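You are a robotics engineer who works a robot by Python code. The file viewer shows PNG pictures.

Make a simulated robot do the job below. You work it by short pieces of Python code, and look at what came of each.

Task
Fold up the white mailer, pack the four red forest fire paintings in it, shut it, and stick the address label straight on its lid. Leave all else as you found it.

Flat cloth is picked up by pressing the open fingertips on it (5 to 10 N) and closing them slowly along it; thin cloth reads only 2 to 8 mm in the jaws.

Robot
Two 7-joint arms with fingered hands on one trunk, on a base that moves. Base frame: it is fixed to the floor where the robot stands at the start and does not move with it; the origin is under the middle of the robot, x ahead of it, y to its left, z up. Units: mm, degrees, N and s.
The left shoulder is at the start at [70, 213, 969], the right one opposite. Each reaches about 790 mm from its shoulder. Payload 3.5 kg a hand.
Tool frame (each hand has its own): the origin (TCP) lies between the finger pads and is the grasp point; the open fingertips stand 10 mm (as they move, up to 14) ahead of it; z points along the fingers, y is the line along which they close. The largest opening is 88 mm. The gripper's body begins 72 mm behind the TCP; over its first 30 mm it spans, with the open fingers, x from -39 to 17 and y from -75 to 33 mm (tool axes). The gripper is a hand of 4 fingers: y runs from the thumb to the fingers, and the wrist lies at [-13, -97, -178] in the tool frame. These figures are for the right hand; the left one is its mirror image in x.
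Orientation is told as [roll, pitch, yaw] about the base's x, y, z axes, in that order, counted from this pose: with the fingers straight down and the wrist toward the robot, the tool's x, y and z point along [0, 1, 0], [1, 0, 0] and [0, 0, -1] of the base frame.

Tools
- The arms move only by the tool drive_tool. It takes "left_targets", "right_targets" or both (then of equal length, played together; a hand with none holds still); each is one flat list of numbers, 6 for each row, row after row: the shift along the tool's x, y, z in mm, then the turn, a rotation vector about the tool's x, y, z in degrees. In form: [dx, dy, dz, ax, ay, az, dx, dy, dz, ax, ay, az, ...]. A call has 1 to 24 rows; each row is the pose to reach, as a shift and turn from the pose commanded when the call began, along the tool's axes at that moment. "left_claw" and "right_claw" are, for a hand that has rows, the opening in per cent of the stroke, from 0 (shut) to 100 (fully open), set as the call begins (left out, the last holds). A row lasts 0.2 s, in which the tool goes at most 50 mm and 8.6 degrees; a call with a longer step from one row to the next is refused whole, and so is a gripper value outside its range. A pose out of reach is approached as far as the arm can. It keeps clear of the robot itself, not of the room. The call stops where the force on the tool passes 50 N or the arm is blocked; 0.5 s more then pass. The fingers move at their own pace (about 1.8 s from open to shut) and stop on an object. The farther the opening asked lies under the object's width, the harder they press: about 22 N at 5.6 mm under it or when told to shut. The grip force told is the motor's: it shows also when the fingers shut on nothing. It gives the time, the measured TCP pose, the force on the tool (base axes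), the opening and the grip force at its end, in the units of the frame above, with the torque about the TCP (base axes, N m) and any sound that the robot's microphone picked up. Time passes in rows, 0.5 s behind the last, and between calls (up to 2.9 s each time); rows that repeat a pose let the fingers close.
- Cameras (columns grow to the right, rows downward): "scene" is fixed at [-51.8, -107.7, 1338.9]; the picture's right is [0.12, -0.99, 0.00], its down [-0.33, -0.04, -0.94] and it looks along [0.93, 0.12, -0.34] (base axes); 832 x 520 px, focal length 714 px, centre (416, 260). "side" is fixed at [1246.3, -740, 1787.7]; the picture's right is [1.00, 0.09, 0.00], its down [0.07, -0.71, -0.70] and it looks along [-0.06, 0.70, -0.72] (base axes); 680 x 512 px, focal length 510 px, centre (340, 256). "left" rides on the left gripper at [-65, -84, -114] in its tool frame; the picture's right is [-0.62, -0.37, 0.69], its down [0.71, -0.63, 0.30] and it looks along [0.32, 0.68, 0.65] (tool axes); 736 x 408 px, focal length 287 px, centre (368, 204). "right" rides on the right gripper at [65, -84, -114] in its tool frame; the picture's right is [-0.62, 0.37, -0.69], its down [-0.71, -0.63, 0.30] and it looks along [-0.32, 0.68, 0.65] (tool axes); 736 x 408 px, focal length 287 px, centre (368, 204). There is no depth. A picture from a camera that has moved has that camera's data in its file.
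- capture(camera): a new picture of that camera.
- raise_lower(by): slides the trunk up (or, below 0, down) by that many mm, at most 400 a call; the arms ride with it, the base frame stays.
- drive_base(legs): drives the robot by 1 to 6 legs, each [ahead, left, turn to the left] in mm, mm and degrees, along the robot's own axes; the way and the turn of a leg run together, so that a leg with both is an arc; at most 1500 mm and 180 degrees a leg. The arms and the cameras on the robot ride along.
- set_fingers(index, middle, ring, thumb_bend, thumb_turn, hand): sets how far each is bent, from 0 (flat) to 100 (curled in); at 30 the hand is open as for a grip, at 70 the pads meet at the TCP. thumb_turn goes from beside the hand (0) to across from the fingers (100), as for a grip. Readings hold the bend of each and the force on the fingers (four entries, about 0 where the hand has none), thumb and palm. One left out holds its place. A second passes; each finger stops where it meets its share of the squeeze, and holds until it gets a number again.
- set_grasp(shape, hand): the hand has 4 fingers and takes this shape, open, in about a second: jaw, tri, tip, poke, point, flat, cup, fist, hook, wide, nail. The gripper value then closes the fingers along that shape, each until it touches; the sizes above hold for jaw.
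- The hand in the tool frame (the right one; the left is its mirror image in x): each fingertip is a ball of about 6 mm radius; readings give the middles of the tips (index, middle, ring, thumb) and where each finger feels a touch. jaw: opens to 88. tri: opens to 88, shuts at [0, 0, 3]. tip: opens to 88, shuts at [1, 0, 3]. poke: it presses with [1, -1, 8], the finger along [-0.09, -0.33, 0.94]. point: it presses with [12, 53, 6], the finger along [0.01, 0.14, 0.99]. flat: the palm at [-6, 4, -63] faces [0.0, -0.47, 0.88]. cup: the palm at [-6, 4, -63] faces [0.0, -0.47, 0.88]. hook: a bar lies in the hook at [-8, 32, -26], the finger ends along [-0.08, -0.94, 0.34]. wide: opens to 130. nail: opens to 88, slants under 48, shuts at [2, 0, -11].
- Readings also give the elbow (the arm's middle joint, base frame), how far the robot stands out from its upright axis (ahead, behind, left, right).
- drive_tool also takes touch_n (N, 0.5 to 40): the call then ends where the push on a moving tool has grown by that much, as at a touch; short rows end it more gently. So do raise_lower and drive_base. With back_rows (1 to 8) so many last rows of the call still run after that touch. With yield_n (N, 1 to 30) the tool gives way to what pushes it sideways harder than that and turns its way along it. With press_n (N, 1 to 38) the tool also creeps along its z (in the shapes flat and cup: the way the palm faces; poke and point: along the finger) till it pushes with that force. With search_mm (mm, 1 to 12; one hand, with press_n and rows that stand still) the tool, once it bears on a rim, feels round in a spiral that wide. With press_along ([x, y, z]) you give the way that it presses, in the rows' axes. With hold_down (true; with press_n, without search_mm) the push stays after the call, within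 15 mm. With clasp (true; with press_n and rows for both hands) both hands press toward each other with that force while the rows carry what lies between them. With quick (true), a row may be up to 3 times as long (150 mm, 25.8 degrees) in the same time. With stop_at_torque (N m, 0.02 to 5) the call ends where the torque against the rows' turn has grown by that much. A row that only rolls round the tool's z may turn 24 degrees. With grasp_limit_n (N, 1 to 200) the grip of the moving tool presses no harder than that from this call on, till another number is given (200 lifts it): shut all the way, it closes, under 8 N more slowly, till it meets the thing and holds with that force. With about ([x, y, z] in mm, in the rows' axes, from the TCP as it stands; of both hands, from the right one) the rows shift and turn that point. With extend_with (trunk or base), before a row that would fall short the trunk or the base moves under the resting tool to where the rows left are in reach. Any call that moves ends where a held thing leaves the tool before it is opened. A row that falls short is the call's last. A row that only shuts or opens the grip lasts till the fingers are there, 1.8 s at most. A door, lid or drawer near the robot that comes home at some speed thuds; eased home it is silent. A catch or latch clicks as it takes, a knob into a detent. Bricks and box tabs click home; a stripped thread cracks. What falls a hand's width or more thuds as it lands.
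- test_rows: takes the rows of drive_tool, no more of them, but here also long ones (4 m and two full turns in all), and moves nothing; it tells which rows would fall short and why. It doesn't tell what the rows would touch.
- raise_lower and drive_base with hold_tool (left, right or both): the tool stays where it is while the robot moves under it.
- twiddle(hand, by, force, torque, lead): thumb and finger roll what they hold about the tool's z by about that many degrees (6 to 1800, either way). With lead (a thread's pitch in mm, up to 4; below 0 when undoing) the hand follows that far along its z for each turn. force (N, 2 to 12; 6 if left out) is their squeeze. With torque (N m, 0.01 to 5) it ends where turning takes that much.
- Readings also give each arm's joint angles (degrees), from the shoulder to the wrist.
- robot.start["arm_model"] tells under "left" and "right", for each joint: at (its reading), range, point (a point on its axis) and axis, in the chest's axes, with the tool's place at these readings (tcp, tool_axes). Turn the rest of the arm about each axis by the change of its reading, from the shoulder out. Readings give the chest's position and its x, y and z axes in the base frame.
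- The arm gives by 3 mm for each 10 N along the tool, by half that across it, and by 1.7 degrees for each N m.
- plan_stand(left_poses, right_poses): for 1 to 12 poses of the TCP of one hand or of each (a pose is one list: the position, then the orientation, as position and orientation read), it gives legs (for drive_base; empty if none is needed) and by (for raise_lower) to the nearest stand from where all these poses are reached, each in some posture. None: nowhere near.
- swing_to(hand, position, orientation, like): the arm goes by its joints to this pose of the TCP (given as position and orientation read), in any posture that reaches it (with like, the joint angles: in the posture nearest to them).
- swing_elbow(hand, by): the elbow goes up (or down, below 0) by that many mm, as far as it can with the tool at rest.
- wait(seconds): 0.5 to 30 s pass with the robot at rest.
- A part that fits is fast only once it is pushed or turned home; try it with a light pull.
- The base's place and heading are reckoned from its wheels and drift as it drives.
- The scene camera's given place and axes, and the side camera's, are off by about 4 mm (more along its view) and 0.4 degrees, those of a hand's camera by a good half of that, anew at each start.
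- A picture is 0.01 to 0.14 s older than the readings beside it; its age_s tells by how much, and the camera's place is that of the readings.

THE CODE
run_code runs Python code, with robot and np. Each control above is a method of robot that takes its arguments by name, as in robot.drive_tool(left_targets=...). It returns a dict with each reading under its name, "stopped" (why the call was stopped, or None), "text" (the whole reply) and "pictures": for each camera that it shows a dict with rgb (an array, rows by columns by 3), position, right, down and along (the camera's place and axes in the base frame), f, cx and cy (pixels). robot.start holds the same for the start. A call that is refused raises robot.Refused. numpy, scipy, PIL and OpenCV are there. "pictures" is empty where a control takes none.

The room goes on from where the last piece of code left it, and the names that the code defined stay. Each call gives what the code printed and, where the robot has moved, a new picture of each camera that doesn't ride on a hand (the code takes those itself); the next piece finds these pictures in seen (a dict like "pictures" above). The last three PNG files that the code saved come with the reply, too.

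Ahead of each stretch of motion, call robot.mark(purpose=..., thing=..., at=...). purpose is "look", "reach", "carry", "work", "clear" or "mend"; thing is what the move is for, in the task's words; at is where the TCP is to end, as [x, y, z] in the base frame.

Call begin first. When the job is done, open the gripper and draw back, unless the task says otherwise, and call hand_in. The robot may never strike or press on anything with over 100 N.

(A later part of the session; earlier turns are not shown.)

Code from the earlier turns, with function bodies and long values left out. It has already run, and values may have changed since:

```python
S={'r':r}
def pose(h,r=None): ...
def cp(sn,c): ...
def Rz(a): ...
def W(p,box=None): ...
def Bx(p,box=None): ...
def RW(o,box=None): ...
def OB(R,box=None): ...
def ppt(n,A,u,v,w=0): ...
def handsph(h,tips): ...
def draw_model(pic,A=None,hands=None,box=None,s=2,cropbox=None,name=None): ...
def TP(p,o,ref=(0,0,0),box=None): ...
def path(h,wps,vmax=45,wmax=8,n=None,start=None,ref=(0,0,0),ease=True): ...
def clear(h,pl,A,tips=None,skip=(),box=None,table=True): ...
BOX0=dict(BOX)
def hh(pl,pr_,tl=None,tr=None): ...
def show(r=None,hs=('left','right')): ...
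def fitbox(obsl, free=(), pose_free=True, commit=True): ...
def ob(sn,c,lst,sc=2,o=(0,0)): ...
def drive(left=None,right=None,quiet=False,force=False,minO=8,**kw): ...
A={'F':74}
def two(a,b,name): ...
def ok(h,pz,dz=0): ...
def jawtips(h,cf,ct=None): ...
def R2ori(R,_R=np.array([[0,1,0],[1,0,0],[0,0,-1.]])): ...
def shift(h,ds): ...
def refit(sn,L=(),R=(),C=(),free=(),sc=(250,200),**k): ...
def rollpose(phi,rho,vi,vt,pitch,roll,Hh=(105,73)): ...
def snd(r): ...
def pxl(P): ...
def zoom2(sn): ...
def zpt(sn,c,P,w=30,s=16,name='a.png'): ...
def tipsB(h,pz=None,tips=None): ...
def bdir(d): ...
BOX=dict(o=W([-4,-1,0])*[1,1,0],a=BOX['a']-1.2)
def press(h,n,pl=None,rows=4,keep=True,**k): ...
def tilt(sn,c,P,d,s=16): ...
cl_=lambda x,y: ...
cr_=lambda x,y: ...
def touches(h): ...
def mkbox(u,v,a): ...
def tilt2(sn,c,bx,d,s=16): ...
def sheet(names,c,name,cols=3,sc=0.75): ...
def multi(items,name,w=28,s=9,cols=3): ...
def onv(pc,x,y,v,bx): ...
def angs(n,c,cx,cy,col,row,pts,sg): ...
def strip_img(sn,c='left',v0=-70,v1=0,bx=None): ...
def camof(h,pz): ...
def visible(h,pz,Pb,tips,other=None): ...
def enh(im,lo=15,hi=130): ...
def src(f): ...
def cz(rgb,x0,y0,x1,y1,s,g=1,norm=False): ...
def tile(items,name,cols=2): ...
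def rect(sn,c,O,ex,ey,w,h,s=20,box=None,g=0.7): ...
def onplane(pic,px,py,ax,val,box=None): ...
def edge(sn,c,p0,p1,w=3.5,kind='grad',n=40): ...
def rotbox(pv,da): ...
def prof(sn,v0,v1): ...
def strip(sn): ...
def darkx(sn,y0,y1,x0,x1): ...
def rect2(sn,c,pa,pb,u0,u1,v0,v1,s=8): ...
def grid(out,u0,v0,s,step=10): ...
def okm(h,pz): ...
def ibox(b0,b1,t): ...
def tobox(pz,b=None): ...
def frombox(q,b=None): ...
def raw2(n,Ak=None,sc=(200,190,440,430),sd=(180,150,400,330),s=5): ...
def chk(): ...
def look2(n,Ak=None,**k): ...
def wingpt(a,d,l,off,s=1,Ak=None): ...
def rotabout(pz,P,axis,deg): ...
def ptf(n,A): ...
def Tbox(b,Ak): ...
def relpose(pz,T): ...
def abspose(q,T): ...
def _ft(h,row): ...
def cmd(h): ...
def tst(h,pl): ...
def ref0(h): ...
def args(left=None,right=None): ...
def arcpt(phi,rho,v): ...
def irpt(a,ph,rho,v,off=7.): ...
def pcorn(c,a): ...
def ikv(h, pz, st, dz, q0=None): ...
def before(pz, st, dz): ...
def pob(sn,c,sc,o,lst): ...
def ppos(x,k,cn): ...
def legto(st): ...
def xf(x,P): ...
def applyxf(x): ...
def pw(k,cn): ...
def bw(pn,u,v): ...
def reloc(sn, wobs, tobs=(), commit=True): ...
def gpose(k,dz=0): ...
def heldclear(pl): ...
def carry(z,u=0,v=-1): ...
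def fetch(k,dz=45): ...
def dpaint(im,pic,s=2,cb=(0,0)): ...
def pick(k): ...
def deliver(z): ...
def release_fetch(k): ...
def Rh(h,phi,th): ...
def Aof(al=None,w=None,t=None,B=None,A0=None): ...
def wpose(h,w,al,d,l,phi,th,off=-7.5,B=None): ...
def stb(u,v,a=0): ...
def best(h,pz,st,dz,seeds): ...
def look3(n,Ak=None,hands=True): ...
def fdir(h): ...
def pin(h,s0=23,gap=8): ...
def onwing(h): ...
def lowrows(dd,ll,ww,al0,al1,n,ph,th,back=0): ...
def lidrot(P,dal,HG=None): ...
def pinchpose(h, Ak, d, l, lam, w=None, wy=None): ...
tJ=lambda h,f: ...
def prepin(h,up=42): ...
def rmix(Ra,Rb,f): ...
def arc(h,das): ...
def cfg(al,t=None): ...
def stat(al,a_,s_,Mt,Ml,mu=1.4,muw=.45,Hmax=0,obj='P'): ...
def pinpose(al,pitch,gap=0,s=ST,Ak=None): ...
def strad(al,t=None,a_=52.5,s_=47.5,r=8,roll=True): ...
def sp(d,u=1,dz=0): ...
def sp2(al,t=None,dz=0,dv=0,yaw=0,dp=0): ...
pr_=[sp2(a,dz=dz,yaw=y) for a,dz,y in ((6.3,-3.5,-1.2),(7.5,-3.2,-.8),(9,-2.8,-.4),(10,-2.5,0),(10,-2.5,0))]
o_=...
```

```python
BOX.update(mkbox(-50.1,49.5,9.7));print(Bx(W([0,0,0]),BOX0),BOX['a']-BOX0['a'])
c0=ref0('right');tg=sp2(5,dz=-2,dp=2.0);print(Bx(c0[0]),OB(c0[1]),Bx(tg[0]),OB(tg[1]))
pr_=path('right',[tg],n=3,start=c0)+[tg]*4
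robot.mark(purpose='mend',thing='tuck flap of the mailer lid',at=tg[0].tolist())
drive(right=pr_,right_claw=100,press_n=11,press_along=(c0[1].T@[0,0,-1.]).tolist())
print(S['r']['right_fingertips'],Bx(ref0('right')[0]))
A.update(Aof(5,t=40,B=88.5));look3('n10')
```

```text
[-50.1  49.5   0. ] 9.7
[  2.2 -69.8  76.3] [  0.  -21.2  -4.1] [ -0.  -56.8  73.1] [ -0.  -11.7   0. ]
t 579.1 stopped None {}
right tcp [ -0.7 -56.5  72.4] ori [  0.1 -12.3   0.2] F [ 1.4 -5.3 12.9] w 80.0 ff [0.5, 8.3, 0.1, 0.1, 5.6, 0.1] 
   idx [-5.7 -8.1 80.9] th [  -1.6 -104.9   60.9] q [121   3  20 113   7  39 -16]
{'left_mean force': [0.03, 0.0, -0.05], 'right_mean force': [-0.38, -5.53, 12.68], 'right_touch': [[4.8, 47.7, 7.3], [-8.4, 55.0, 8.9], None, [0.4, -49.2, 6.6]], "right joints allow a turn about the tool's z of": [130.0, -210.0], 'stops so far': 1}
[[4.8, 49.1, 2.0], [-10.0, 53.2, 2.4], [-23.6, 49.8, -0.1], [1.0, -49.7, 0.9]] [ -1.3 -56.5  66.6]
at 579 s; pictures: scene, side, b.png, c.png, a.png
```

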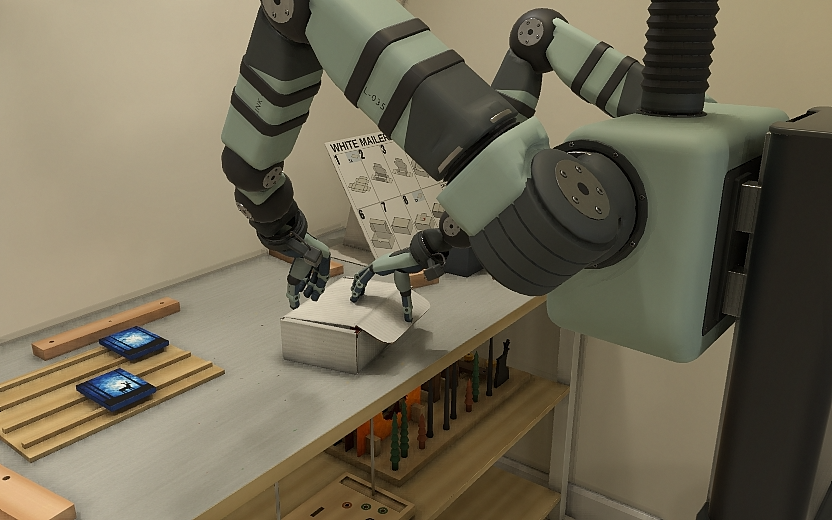

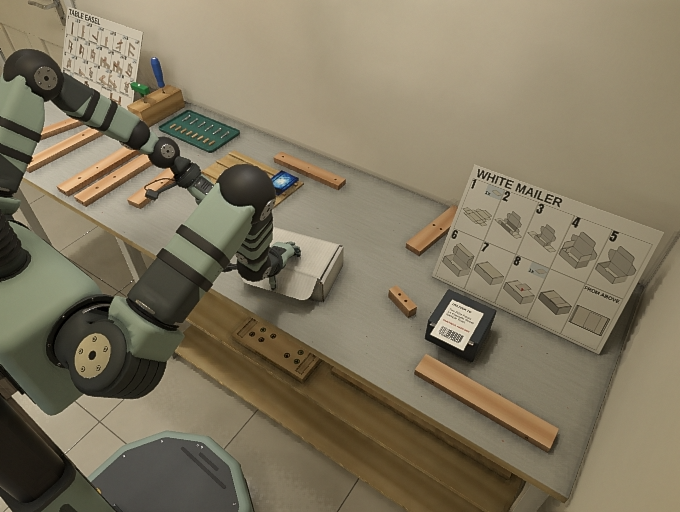

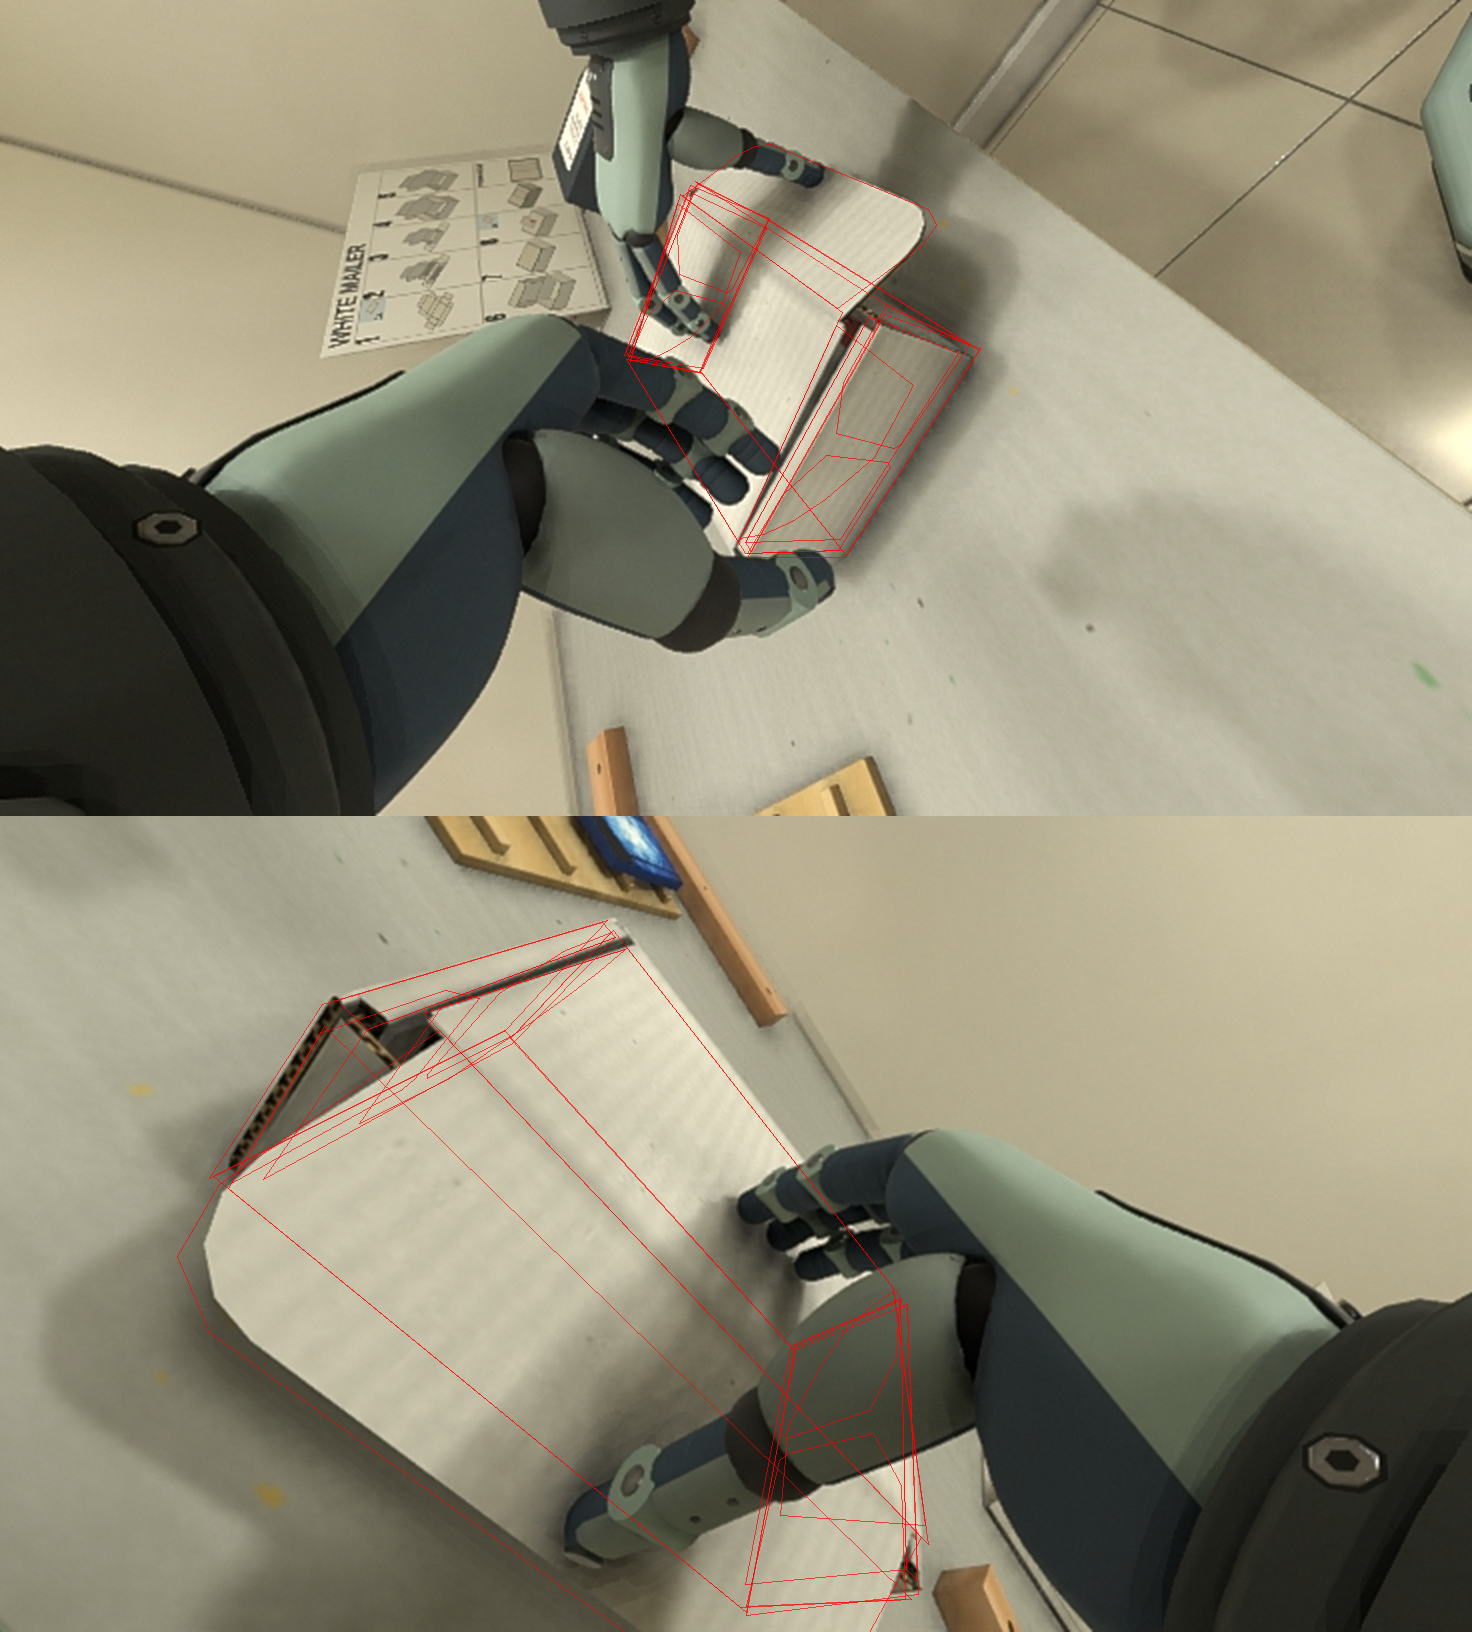

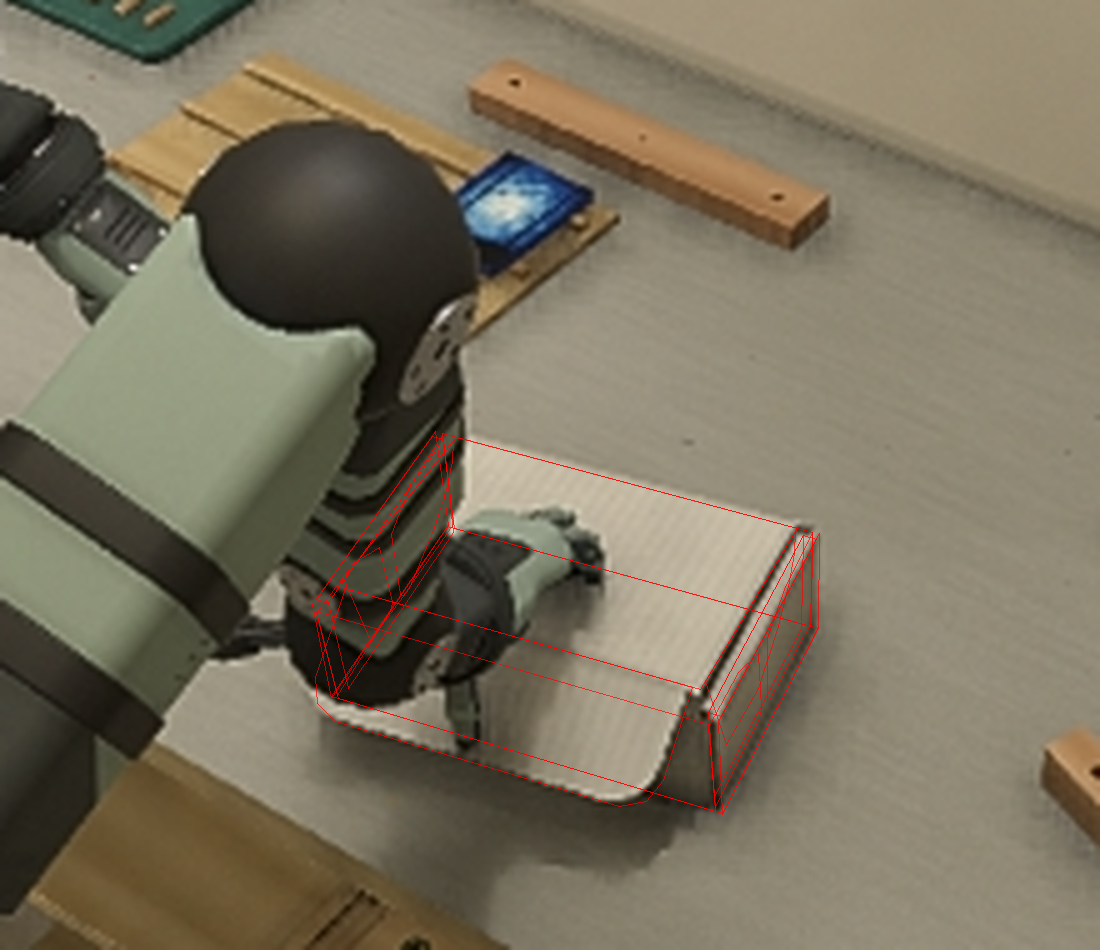

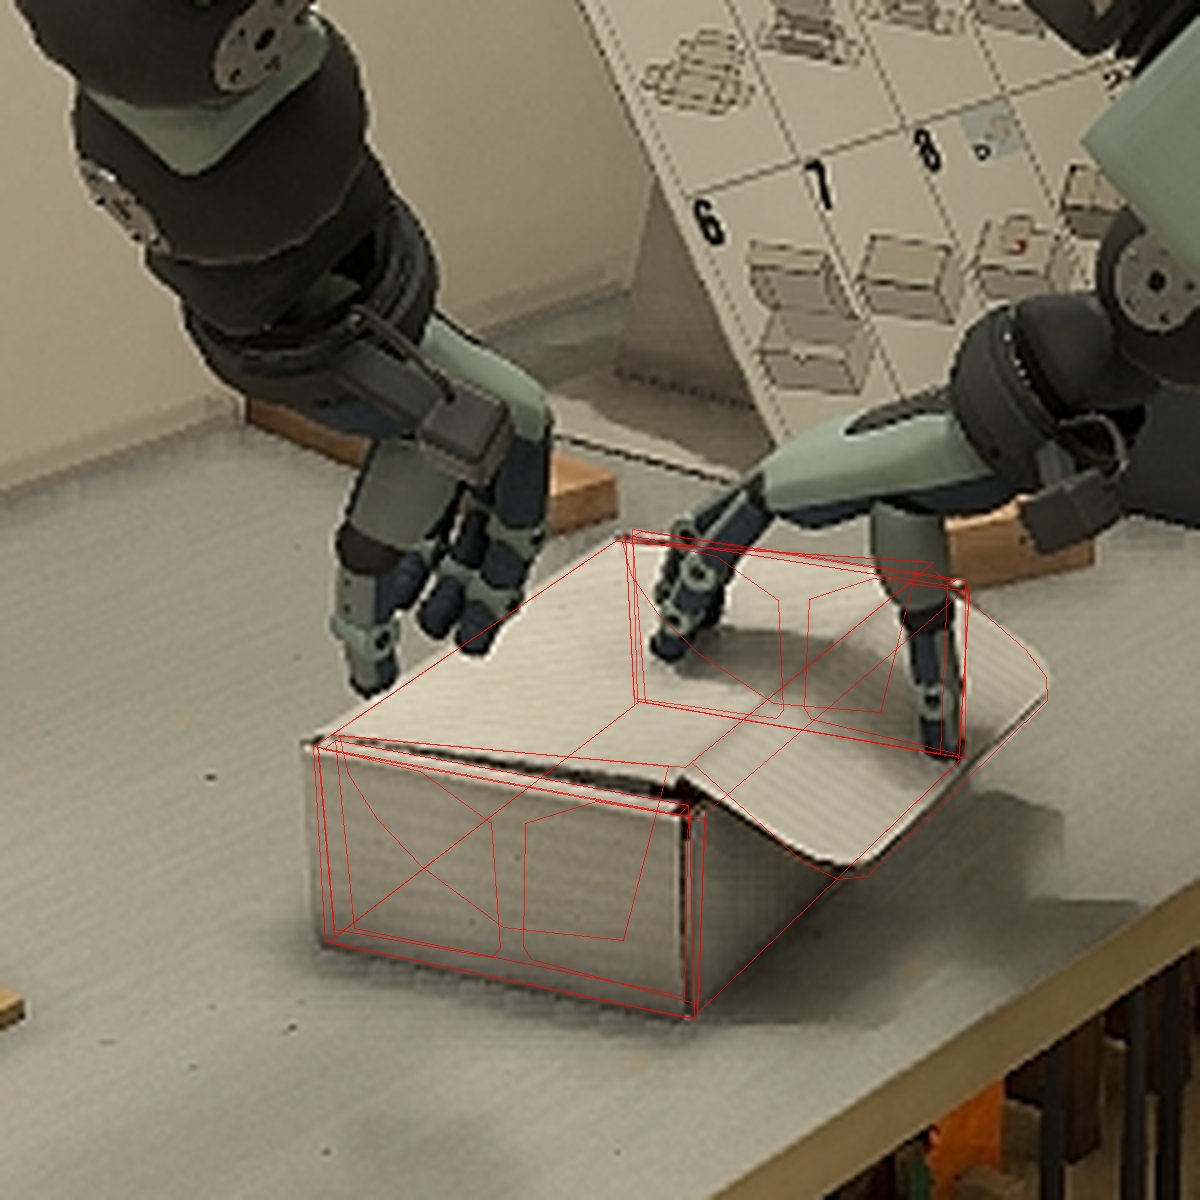

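```python
def relp(dv,dz,pit,base=None):
    c=base or ref0('right');b=Bx(c[0]);o=OB(c[1]);return TP(b+[0,dv,dz],[o[0],pit,o[2]])
c0=ref0('right')
pr_=[relp(.5,0,-13.5),relp(1.2,0,-15.3),relp(1.8,0,-16.5)]+[relp(2,0,-17)]*4
robot.mark(purpose='work',thing='tuck flap of the mailer lid',at=pr_[-1][0].tolist())
drive(right=pr_,right_claw=87,press_n=11,press_along=(c0[1].T@[0,0,-1.]).tolist())
print(S['r']['right_fingertips'],Bx(ref0('right')[0]))
A.update(Aof(7.5,t=55,B=88));look3('n11')
```

```text
t 581.2 stopped None {}
right tcp [ -2.2 -54.5  72.3] ori [  0.2 -17.    0.2] F [-0.3 -3.3 11. ] w 76.4 ff [4.3, 2.4, 0.0, 0.1, 6.6, 0.1] 
   idx [ -7.  -11.9  82.4] th [ -1.9 -94.4  56.6] q [120   3  19 115   3  46 -18]
{'left_mean force': [-0.14, -0.03, 0.14], 'right_mean force': [-0.98, -3.21, 11.07], 'right_touch': [[4.7, 42.6, 6.6], [-9.8, 48.9, 9.3], None, [-0.8, -41.6, 7.0]], "right joints allow a turn about the tool's z of": [250.0, -190.0], 'stops so far': 1}
[[4.6, 43.7, 2.8], [-9.1, 48.0, 2.9], [-23.1, 44.6, -0.3], [-0.2, -42.7, 3.3]] [ -1.4 -54.1  67. ]
at 581 s; pictures: scene, side, b.png, c.png, a.png
```

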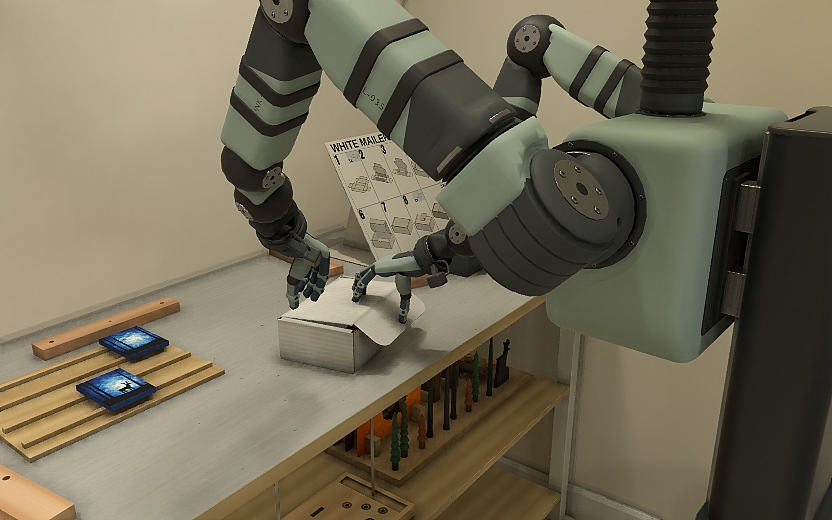

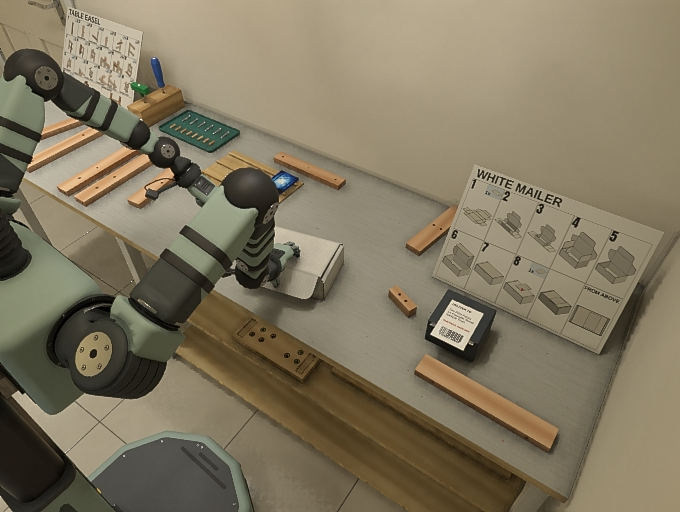

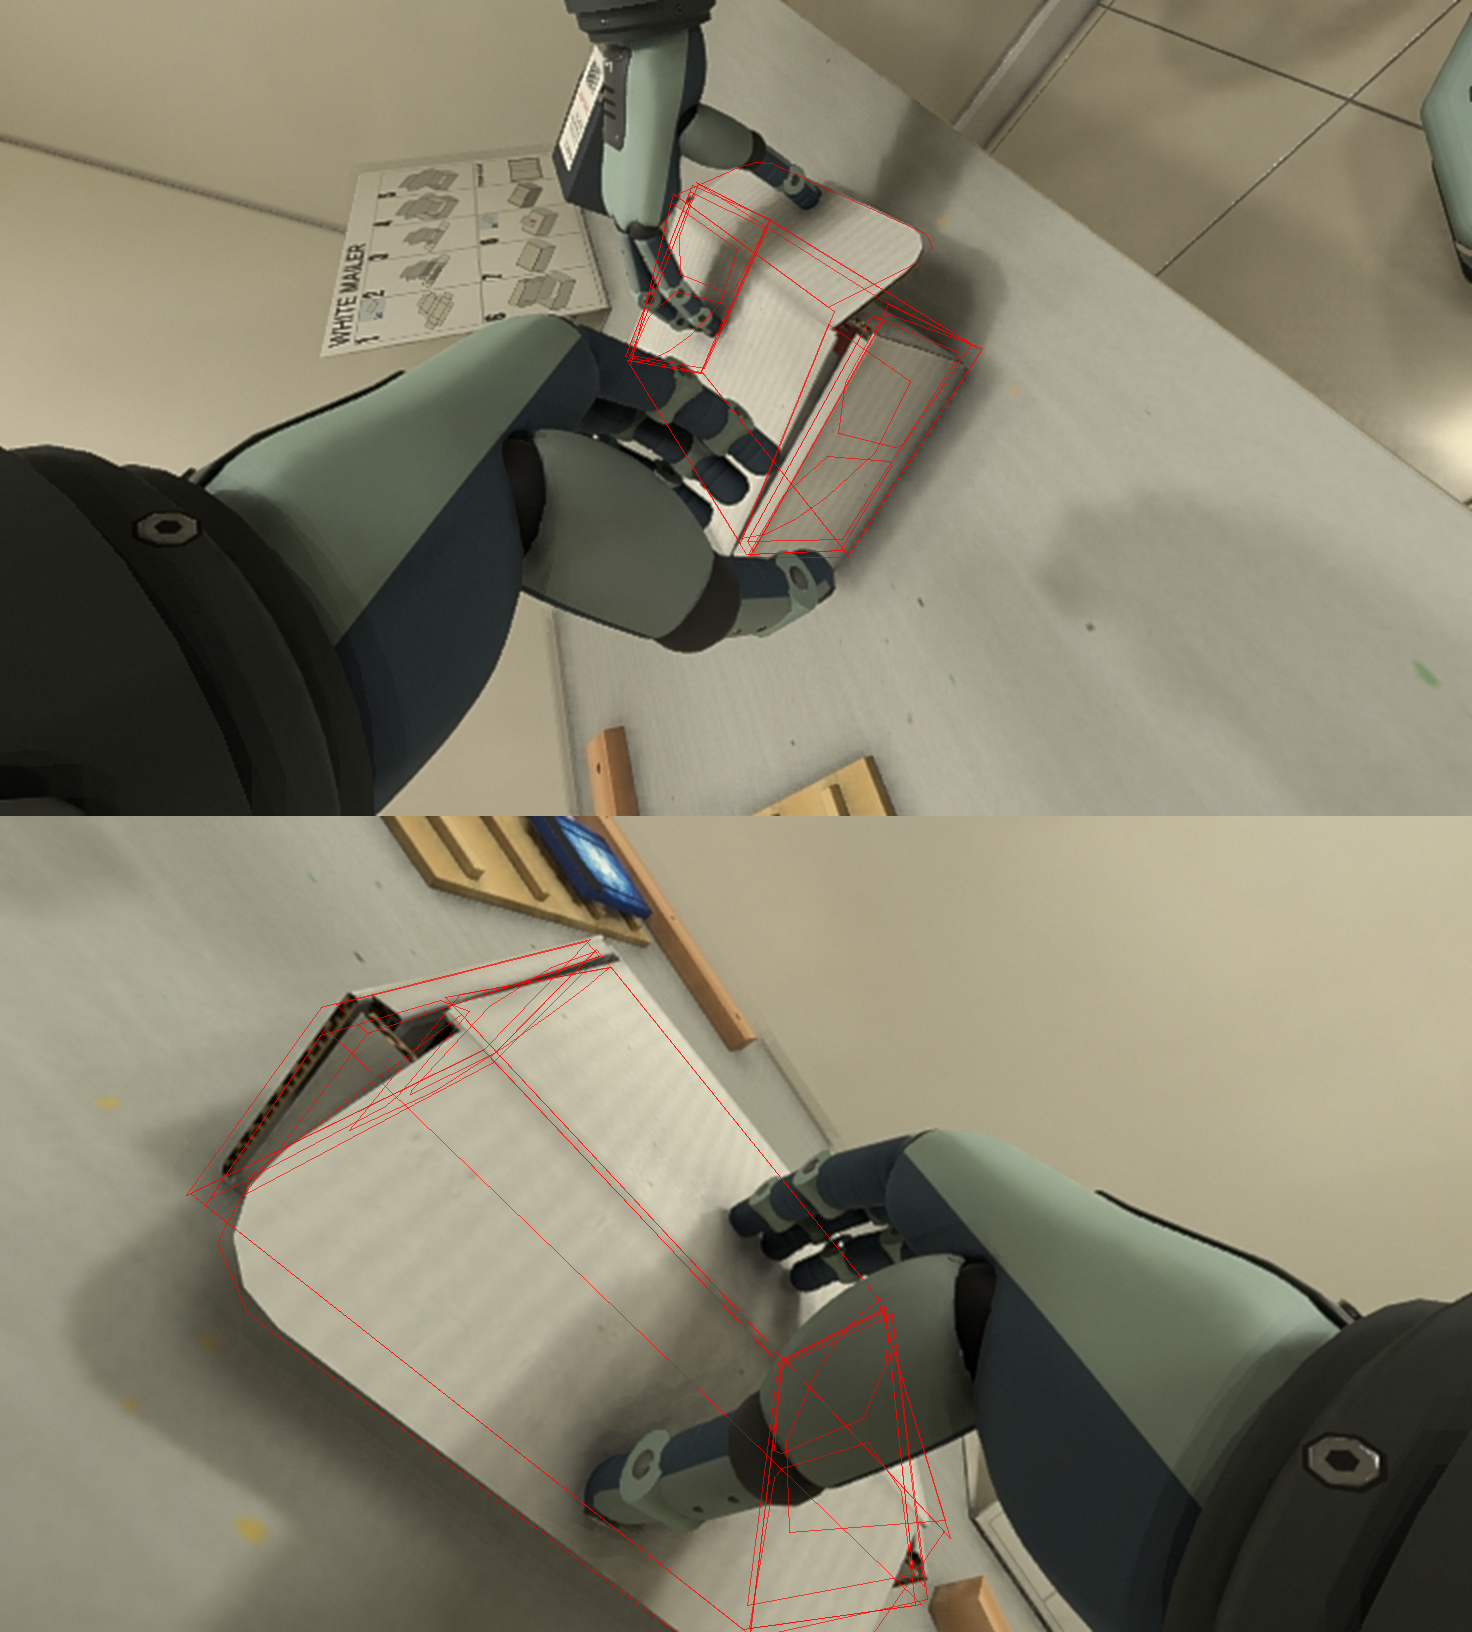

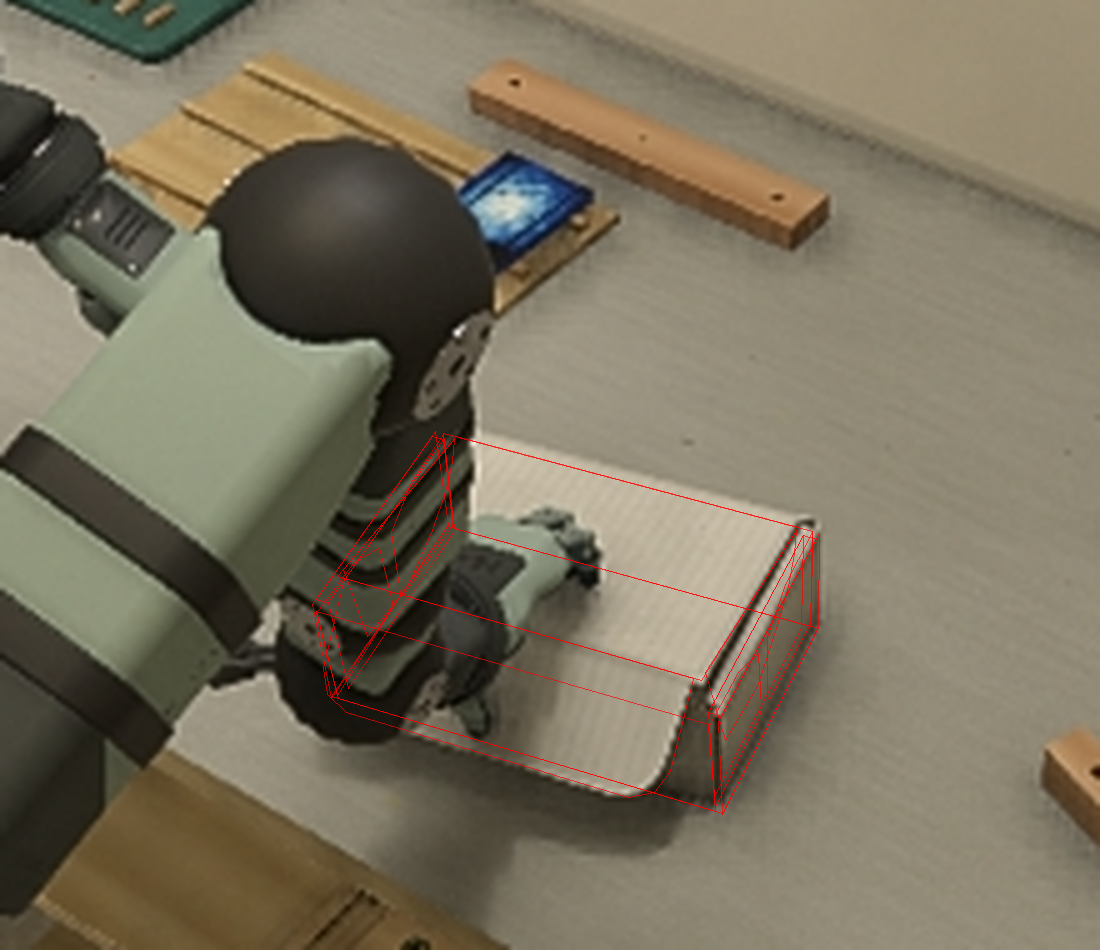

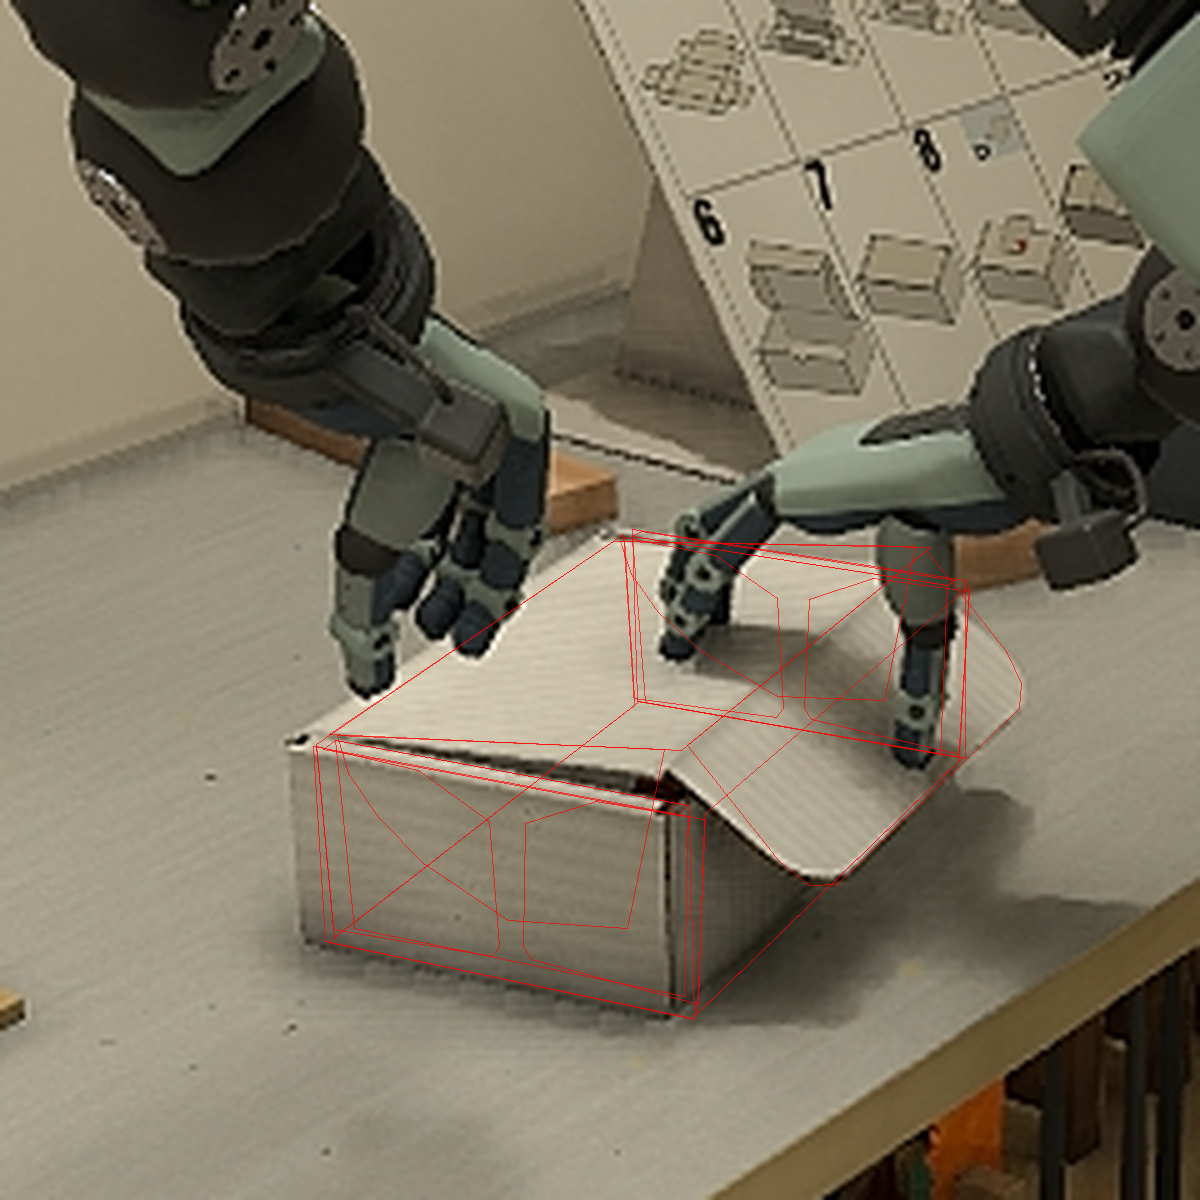

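```python
A.update(Aof(5.3,t=46,B=88))
o_=ob('n11','scene',[('base',-109,-67,673,1017),('base',-109,67,300,942),('lid',-97,266,665,770),('lid',-97,136,308,736),('F',-105,-137,683,812),('tuck',-76,330,843,878)],5,(220,170))
o_+=ob('n11','side',[('base',109,-67,718,803),('base',109,67,817,620),('lid',97,266,703,683),('lid',97,136,800,521)],5,(180,140))
o_+=ob('n11','left',[('base',-109,-67,966,367),('lid',-97,266,834,332)])
o_+=ob('n11','right',[('lid',-97,266,446,1009-816),('lid',-97,136,618,961-816),('F',-105,-137,370,1017-816),('base',-109,-67,222,1172-816),('lid',97,266,925,1528-816),('tuck',-76,330,281,1338-816)])
fitbox(o_,free=('B','lid','tuck','F'))
print(180-A['B']-A['lid'],ppt('lid',A,0,136),ppt('lid',A,0,266),ppt('F',A,0,-137),ppt('tuck',A,0,330));show()
tl=jawtips('left',.85)
for roll in (-10,-15):
    z=TP([-3,86,58],[roll,0,-93]);print(roll,[Bx(z[0]+z[1]@np.array(t_)).round(1) for t_ in tl],ok('left',z),clear('left',[z],A,tl),clear('left',[z],Aof(32,t=100),tl),hh([z],[pose('right')],tl=tl),hh([z],[sp2(30,100)],tl=tl))
```

```text
box in BOX0 [-51.3  57.7   0. ] 9.65 {'B': np.float64(88.5), 'lid': np.float64(86.8), 'tuck': np.float64(42.2), 'F': np.float64(88.0)} res [ -0.9  -1.2   1.3  -1.4  -0.6  -0.5   0.4  -0.5  -2.1  -0.9  -1.1   0.4   2.3  -0.6   1.4  -0.6   0.9  -0.5   0.8  -0.4   2.1  -1.2   2.   -1.
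   0.4   2.5  -0.9   3.   -0.5  -0.3   1.1   1.9   0.8  -2.4 -13.9 -13.7]
4.773951041304926 [ 0.  68.8 70. ] [  0.  -60.7  80.8] [  0.  -69.4  71. ] [   0.  -111.5   41.9]
t 581.2 stopped None {}
left tcp [-181.8  -28.   150.5] ori [ 12.1   0.1 -97.4] F [0.4 0.1 0.5] w 25.4 ff [0.1, 0.0, 0.1, 0.0, 0.0, 0.0] 
   idx [-163.9  -34.9  145.3] th [-200.8  -23.9  146.8] q [136  10   4 107 -26 -12 -80]
right tcp [ -2.4 -62.8  72.3] ori [  0.2 -17.    0.2] F [-0.3 -3.3 11. ] w 76.4 ff [4.3, 2.4, 0.0, 0.1, 6.6, 0.1] 
   idx [ -7.1 -20.2  82.4] th [  -2.  -102.7   56.6] q [120   3  19 115   3  46 -18]
{'left_mean force': [-0.14, -0.03, 0.14], 'right_mean force': [-0.98, -3.21, 11.07], 'right_touch': [[4.7, 42.6, 6.6], [-9.8, 48.9, 9.3], None, [-0.8, -41.6, 7.0]], "right joints allow a turn about the tool's z of": [250.0, -190.0], 'stops so far': 1}
-10 [array([40.1, 78.5, 56.1]), array([41.1, 91.5, 53.4]), array([ 41.5, 106.2,  54.2]), array([-47.1,  87.9,  55.4])] ([79, -12, 39, 18, 0, -75, -71], 173, 11) [(3, 'idxT', 'B')] [(3, 'idxT', 'B')] [(91, 'idx', 'midT')] [(65, 'idx', 'midT')]
-15 [array([40.1, 78.4, 56.5]), array([41.1, 91.1, 52.7]), array([ 41.4, 105.8,  52.3]), array([-47.1,  87.6,  55.5])] ([72, -16, 38, 2, 0, -93, -69], 205, 0) [(3, 'idxT', 'B')] [(3, 'idxT', 'B')] [(92, 'idx', 'midT')] [(70, 'idx', 'midT')]
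at 581 s; pictures: none, as the robot has not moved
```

```python
tl=jawtips('left',0);tr_=S['r']['right_fingertips']
def lpose(u,v,o,zs=72):
    R=RW(o);Rb=Rz(BOX['a']).T@R;T=np.array([Rb@np.array(t_) for t_ in tl]);i=T[:,2].argmin()
    return TP(np.array([u,v,zs+7])-T[i],R),i,T[:,2]-T[i,2]
res=[]
for u in (-25,-50):
 for yaw in (-90,-75,-60,-45):
  for pit in (-10,-25,-40):
   for roll in (0,12,24):
    z,i,dzs=lpose(u,61,[roll,pit,yaw]);q,e,m=ok('left',z)
    if e>0: continue
    c1=clear('left',[z],Aof(31,t=100),tl,skip=('idxT','midT','ringT','thT'))[0];c2=min(hh([z],[pose('right'),sp2(30,100)],tl=tl))
    res.append((u,yaw,pit,roll,i,m,q[3],c1,c2))
for r_ in res: print(r_)
```

```text
(-25, -90, -10, 0, np.int64(3), 26, 42, (4, 'th', 'lid'), (32, 'idx', 'midT'))
(-25, -90, -10, 12, np.int64(3), 29, 60, (2, 'idx', 'lid'), (23, 'idx', 'midT'))
(-25, -90, -10, 24, np.int64(3), 31, 72, (0, 'idx', 'lid'), (13, 'idx', 'idx'))
(-25, -90, -25, 0, np.int64(3), 32, 43, (2, 'th', 'lid'), (35, 'idx', 'idxT'))
(-25, -90, -25, 12, np.int64(3), 34, 61, (0, 'th', 'lid'), (28, 'idx', 'idxT'))
(-25, -90, -25, 24, np.int64(3), 34, 73, (-2, 'th', 'lid'), (17, 'idx', 'idx'))
(-25, -90, -40, 0, np.int64(3), 35, 37, (-1, 'th', 'lid'), (39, 'idx', 'idxT'))
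(-25, -90, -40, 12, np.int64(3), 39, 55, (-2, 'th', 'lid'), (32, 'idx', 'idxT'))
(-25, -90, -40, 24, np.int64(3), 38, 67, (-4, 'th', 'lid'), (25, 'idx', 'idxT'))
(-25, -75, -10, 0, np.int64(3), 29, 58, (3, 'th', 'lid'), (37, 'idx', 'midT'))
(-25, -75, -10, 12, np.int64(3), 30, 69, (1, 'th', 'lid'), (28, 'idx', 'midT'))
(-25, -75, -10, 24, np.int64(3), 31, 76, (0, 'th', 'lid'), (14, 'palm', 'idx'))
(-25, -75, -25, 0, np.int64(3), 35, 63, (0, 'th', 'lid'), (37, 'idx', 'idxT'))
(-25, -75, -25, 12, np.int64(3), 36, 74, (-1, 'th', 'lid'), (29, 'idx', 'idxT'))
(-25, -75, -25, 24, np.int64(3), 35, 81, (-4, 'cam', 'lid'), (17, 'idx', 'idx'))
(-25, -75, -40, 0, np.int64(3), 40, 60, (-2, 'th', 'lid'), (38, 'idx', 'idxT'))
(-25, -75, -40, 12, np.int64(3), 39, 71, (-4, 'th', 'lid'), (31, 'idx', 'idxT'))
(-25, -75, -40, 24, np.int64(3), 36, 78, (-11, 'ring0', 'lid'), (21, 'idx', 'idx'))
(-25, -60, -10, 0, np.int64(3), 31, 67, (2, 'th', 'lid'), (40, 'th', 'idxT'))
(-25, -60, -10, 12, np.int64(3), 30, 72, (0, 'th', 'lid'), (27, 'th', 'idx'))
(-25, -60, -10, 24, np.int64(3), 29, 74, (-1, 'th', 'lid'), (11, 'palm', 'idx'))
(-25, -60, -25, 0, np.int64(3), 37, 75, (-1, 'th', 'lid'), (39, 'idx', 'idxT'))
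(-25, -60, -25, 12, np.int64(3), 36, 81, (-2, 'th', 'lid'), (30, 'palm', 'idx'))
(-25, -60, -25, 24, np.int64(3), 33, 83, (-4, 'th', 'lid'), (13, 'palm', 'idx'))
(-25, -60, -40, 0, np.int64(3), 39, 74, (-4, 'th', 'lid'), (37, 'idx', 'idxT'))
(-25, -60, -40, 12, np.int64(3), 37, 80, (-12, 'ring0', 'lid'), (29, 'idx', 'idx'))
(-25, -60, -40, 24, np.int64(3), 33, 83, (-30, 'ring0', 'wl'), (16, 'palm', 'idx'))
(-25, -45, -10, 0, np.int64(3), 30, 71, (1, 'th', 'lid'), (18, 'cam', 'palm'))
(-25, -45, -10, 12, np.int64(3), 27, 70, (0, 'th', 'lid'), (-5, 'cam', 'th'))
(-25, -45, -10, 24, np.int64(3), 23, 67, (-2, 'th', 'lid'), (-18, 'cam', 'palm'))
(-25, -45, -25, 0, np.int64(3), 36, 81, (-2, 'th', 'lid'), (33, 'cam', 'th'))
(-25, -45, -25, 12, np.int64(3), 33, 82, (-3, 'th', 'lid'), (11, 'cam', 'th'))
(-25, -45, -25, 24, np.int64(3), 29, 79, (-10, 'ring0', 'lid'), (-10, 'cam', 'th'))
(-25, -45, -40, 0, np.int64(3), 37, 82, (-15, 'ring0', 'lid'), (36, 'idx', 'idxT'))
(-25, -45, -40, 12, np.int64(3), 34, 84, (-28, 'ring0', 'lid'), (21, 'cam', 'th'))
(-25, -45, -40, 24, np.int64(3), 28, 82, (-38, 'ring0', 'lid'), (-1, 'cam', 'th'))
(-50, -90, -10, 0, np.int64(3), 29, 48, (4, 'th', 'lid'), (40, 'idx', 'idxT'))
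(-50, -90, -10, 12, np.int64(3), 32, 65, (2, 'idx', 'lid'), (31, 'idx', 'idx'))
(-50, -90, -10, 24, np.int64(3), 33, 76, (0, 'idx', 'lid'), (20, 'idx', 'idx'))
(-50, -90, -25, 0, np.int64(3), 36, 49, (2, 'th', 'lid'), (46, 'idx', 'idxT'))
(-50, -90, -25, 12, np.int64(3), 37, 65, (0, 'th', 'lid'), (41, 'idx', 'idxT'))
(-50, -90, -25, 24, np.int64(3), 37, 76, (-2, 'th', 'lid'), (33, 'idx', 'idx'))
(-50, -90, -40, 0, np.int64(3), 40, 42, (-1, 'th', 'lid'), (52, 'idx', 'idxT'))
(-50, -90, -40, 12, np.int64(3), 42, 59, (-2, 'th', 'lid'), (48, 'idx', 'idxT'))
(-50, -90, -40, 24, np.int64(3), 39, 70, (-4, 'th', 'lid'), (43, 'idx', 'idxT'))
(-50, -75, -10, 0, np.int64(3), 32, 63, (3, 'th', 'lid'), (45, 'idx', 'idxT'))
(-50, -75, -10, 12, np.int64(3), 33, 74, (1, 'th', 'lid'), (36, 'idx', 'idx'))
(-50, -75, -10, 24, np.int64(3), 34, 81, (0, 'th', 'lid'), (23, 'idx', 'idx'))
(-50, -75, -25, 0, np.int64(3), 38, 67, (0, 'th', 'lid'), (48, 'idx', 'idxT'))
(-50, -75, -25, 12, np.int64(3), 38, 78, (-1, 'th', 'lid'), (40, 'idx', 'idxT'))
(-50, -75, -25, 24, np.int64(3), 37, 85, (-3, 'th', 'lid'), (29, 'idx', 'idx'))
(-50, -75, -40, 0, np.int64(3), 43, 64, (-2, 'th', 'lid'), (52, 'idx', 'idxT'))
(-50, -75, -40, 12, np.int64(3), 42, 75, (-4, 'th', 'lid'), (46, 'idx', 'idxT'))
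(-50, -75, -40, 24, np.int64(3), 39, 81, (-5, 'th', 'lid'), (39, 'idx', 'idxT'))
(-50, -60, -10, 0, np.int64(3), 34, 72, (2, 'th', 'lid'), (50, 'idx', 'idxT'))
(-50, -60, -10, 12, np.int64(3), 33, 78, (0, 'th', 'lid'), (41, 'idx', 'idxT'))
(-50, -60, -10, 24, np.int64(3), 32, 80, (-1, 'th', 'lid'), (26, 'palm', 'idx'))
(-50, -60, -25, 0, np.int64(3), 39, 79, (-1, 'th', 'lid'), (50, 'idx', 'idxT'))
(-50, -60, -25, 12, np.int64(3), 38, 85, (-2, 'th', 'lid'), (41, 'idx', 'idx'))
(-50, -60, -25, 24, np.int64(3), 36, 88, (-4, 'th', 'lid'), (29, 'idx', 'idx'))
(-50, -60, -40, 0, np.int64(3), 42, 78, (-4, 'th', 'lid'), (51, 'idx', 'idxT'))
(-50, -60, -40, 12, np.int64(3), 39, 84, (-5, 'th', 'lid'), (44, 'idx', 'idxT'))
(-50, -60, -40, 24, np.int64(3), 35, 86, (-13, 'ring0', 'lid'), (34, 'idx', 'idx'))
(-50, -45, -10, 0, np.int64(3), 34, 76, (1, 'th', 'lid'), (43, 'cam', 'palm'))
(-50, -45, -10, 12, np.int64(3), 31, 76, (0, 'th', 'lid'), (20, 'cam', 'th'))
(-50, -45, -10, 24, np.int64(3), 27, 74, (-2, 'th', 'lid'), (5, 'cam', 'palm'))
(-50, -45, -25, 0, np.int64(3), 39, 85, (-2, 'th', 'lid'), (50, 'cam', 'cam'))
(-50, -45, -25, 12, np.int64(3), 36, 87, (-3, 'th', 'lid'), (34, 'cam', 'th'))
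(-50, -45, -25, 24, np.int64(3), 32, 85, (-10, 'ring0', 'lid'), (14, 'cam', 'th'))
(-50, -45, -40, 0, np.int64(3), 40, 86, (-5, 'th', 'lid'), (51, 'idx', 'idxT'))
(-50, -45, -40, 12, np.int64(3), 36, 88, (-16, 'ring0', 'lid'), (42, 'idx', 'idx'))
(-50, -45, -40, 24, np.int64(3), 31, 87, (-38, 'ring0', 'lid'), (23, 'cam', 'th'))
at 581 s; pictures: none, as the robot has not moved
```

```python
tl=jawtips('left',.8)
for u,roll,pit in ((-12,8,0),(-12,12,0),(-22,8,-4),(-22,12,-4),(-22,16,-4)):
    z=TP([u,92,56],[roll,pit,-91]);nm,c,rad=handsph('left',tl);Q=Bx(z[0]+c@z[1].T)
    # gap of thumb / index to the hinge edge
    g={k:round(min(np.hypot(Q[i,1]-69.8,max(0,Q[i,2]-71))-rad[i] for i in range(len(nm)) if nm[i].startswith(k)),1) for k in ('th','idx')}
    z2=TP([u,92-min(g.values()),56],[roll,pit,-91])
    print(u,roll,pit,g,[Bx(z2[0]+z2[1]@np.array(t_)).round() for t_ in tl],ok('left',z2),ok('left',z),min(hh([z2],[pose('right'),sp2(30,100)],tl=tl)),clear('left',[z2],Aof(32,t=100),tl,skip=('th','idx','thT','idxT')))
```

```text
-12 8 0 {'th': np.float64(12.5), 'idx': np.float64(7.8)} [array([29., 79., 53.]), array([30., 92., 54.]), array([ 30., 106.,  59.]), array([-54.,  85.,  53.])] ([86, -8, 32, 23, -1, -44, -75], 0, 15) ([82, -10, 32, 11, 0, -49, -77], 3, 9) (44, 'palm', 'midT') [(14, 'mid', 'lid')]
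-12 12 0 {'th': np.float64(11.1), 'idx': np.float64(6.8)} [array([29., 80., 52.]), array([30., 93., 55.]), array([ 30., 107.,  61.]), array([-54.,  86.,  53.])] ([91, -5, 32, 35, -1, -34, -77], 0, 18) ([89, -7, 31, 28, -1, -38, -77], 0, 16) (40, 'palm', 'midT') [(13, 'mid', 'B')]
-22 8 -4 {'th': np.float64(12.0), 'idx': np.float64(8.2)} [array([19., 79., 55.]), array([20., 92., 57.]), array([ 19., 106.,  62.]), array([-64.,  85.,  51.])] ([90, -2, 33, 34, -6, -37, -75], 0, 21) ([87, -3, 35, 27, -4, -41, -78], 0, 20) (45, 'idx', 'midT') [(14, 'mid', 'lid')]
-22 12 -4 {'th': np.float64(10.6), 'idx': np.float64(7.0)} [array([19., 80., 55.]), array([20., 93., 58.]), array([ 19., 107.,  64.]), array([-64.,  86.,  51.])] ([93, -1, 33, 42, -5, -29, -78], 0, 22) ([91, -2, 32, 37, -6, -32, -77], 0, 21) (42, 'idx', 'midT') [(14, 'mid', 'lid')]
-22 16 -4 {'th': np.float64(9.2), 'idx': np.float64(6.0)} [array([19., 81., 55.]), array([20., 94., 58.]), array([ 19., 107.,  65.]), array([-64.,  87.,  51.])] ([95, 1, 34, 48, -3, -23, -82], 0, 24) ([94, 0, 33, 45, -4, -24, -81], 0, 23) (38, 'palm', 'midT') [(13, 'cam', 'lid')]
at 581 s; pictures: none, as the robot has not moved
```

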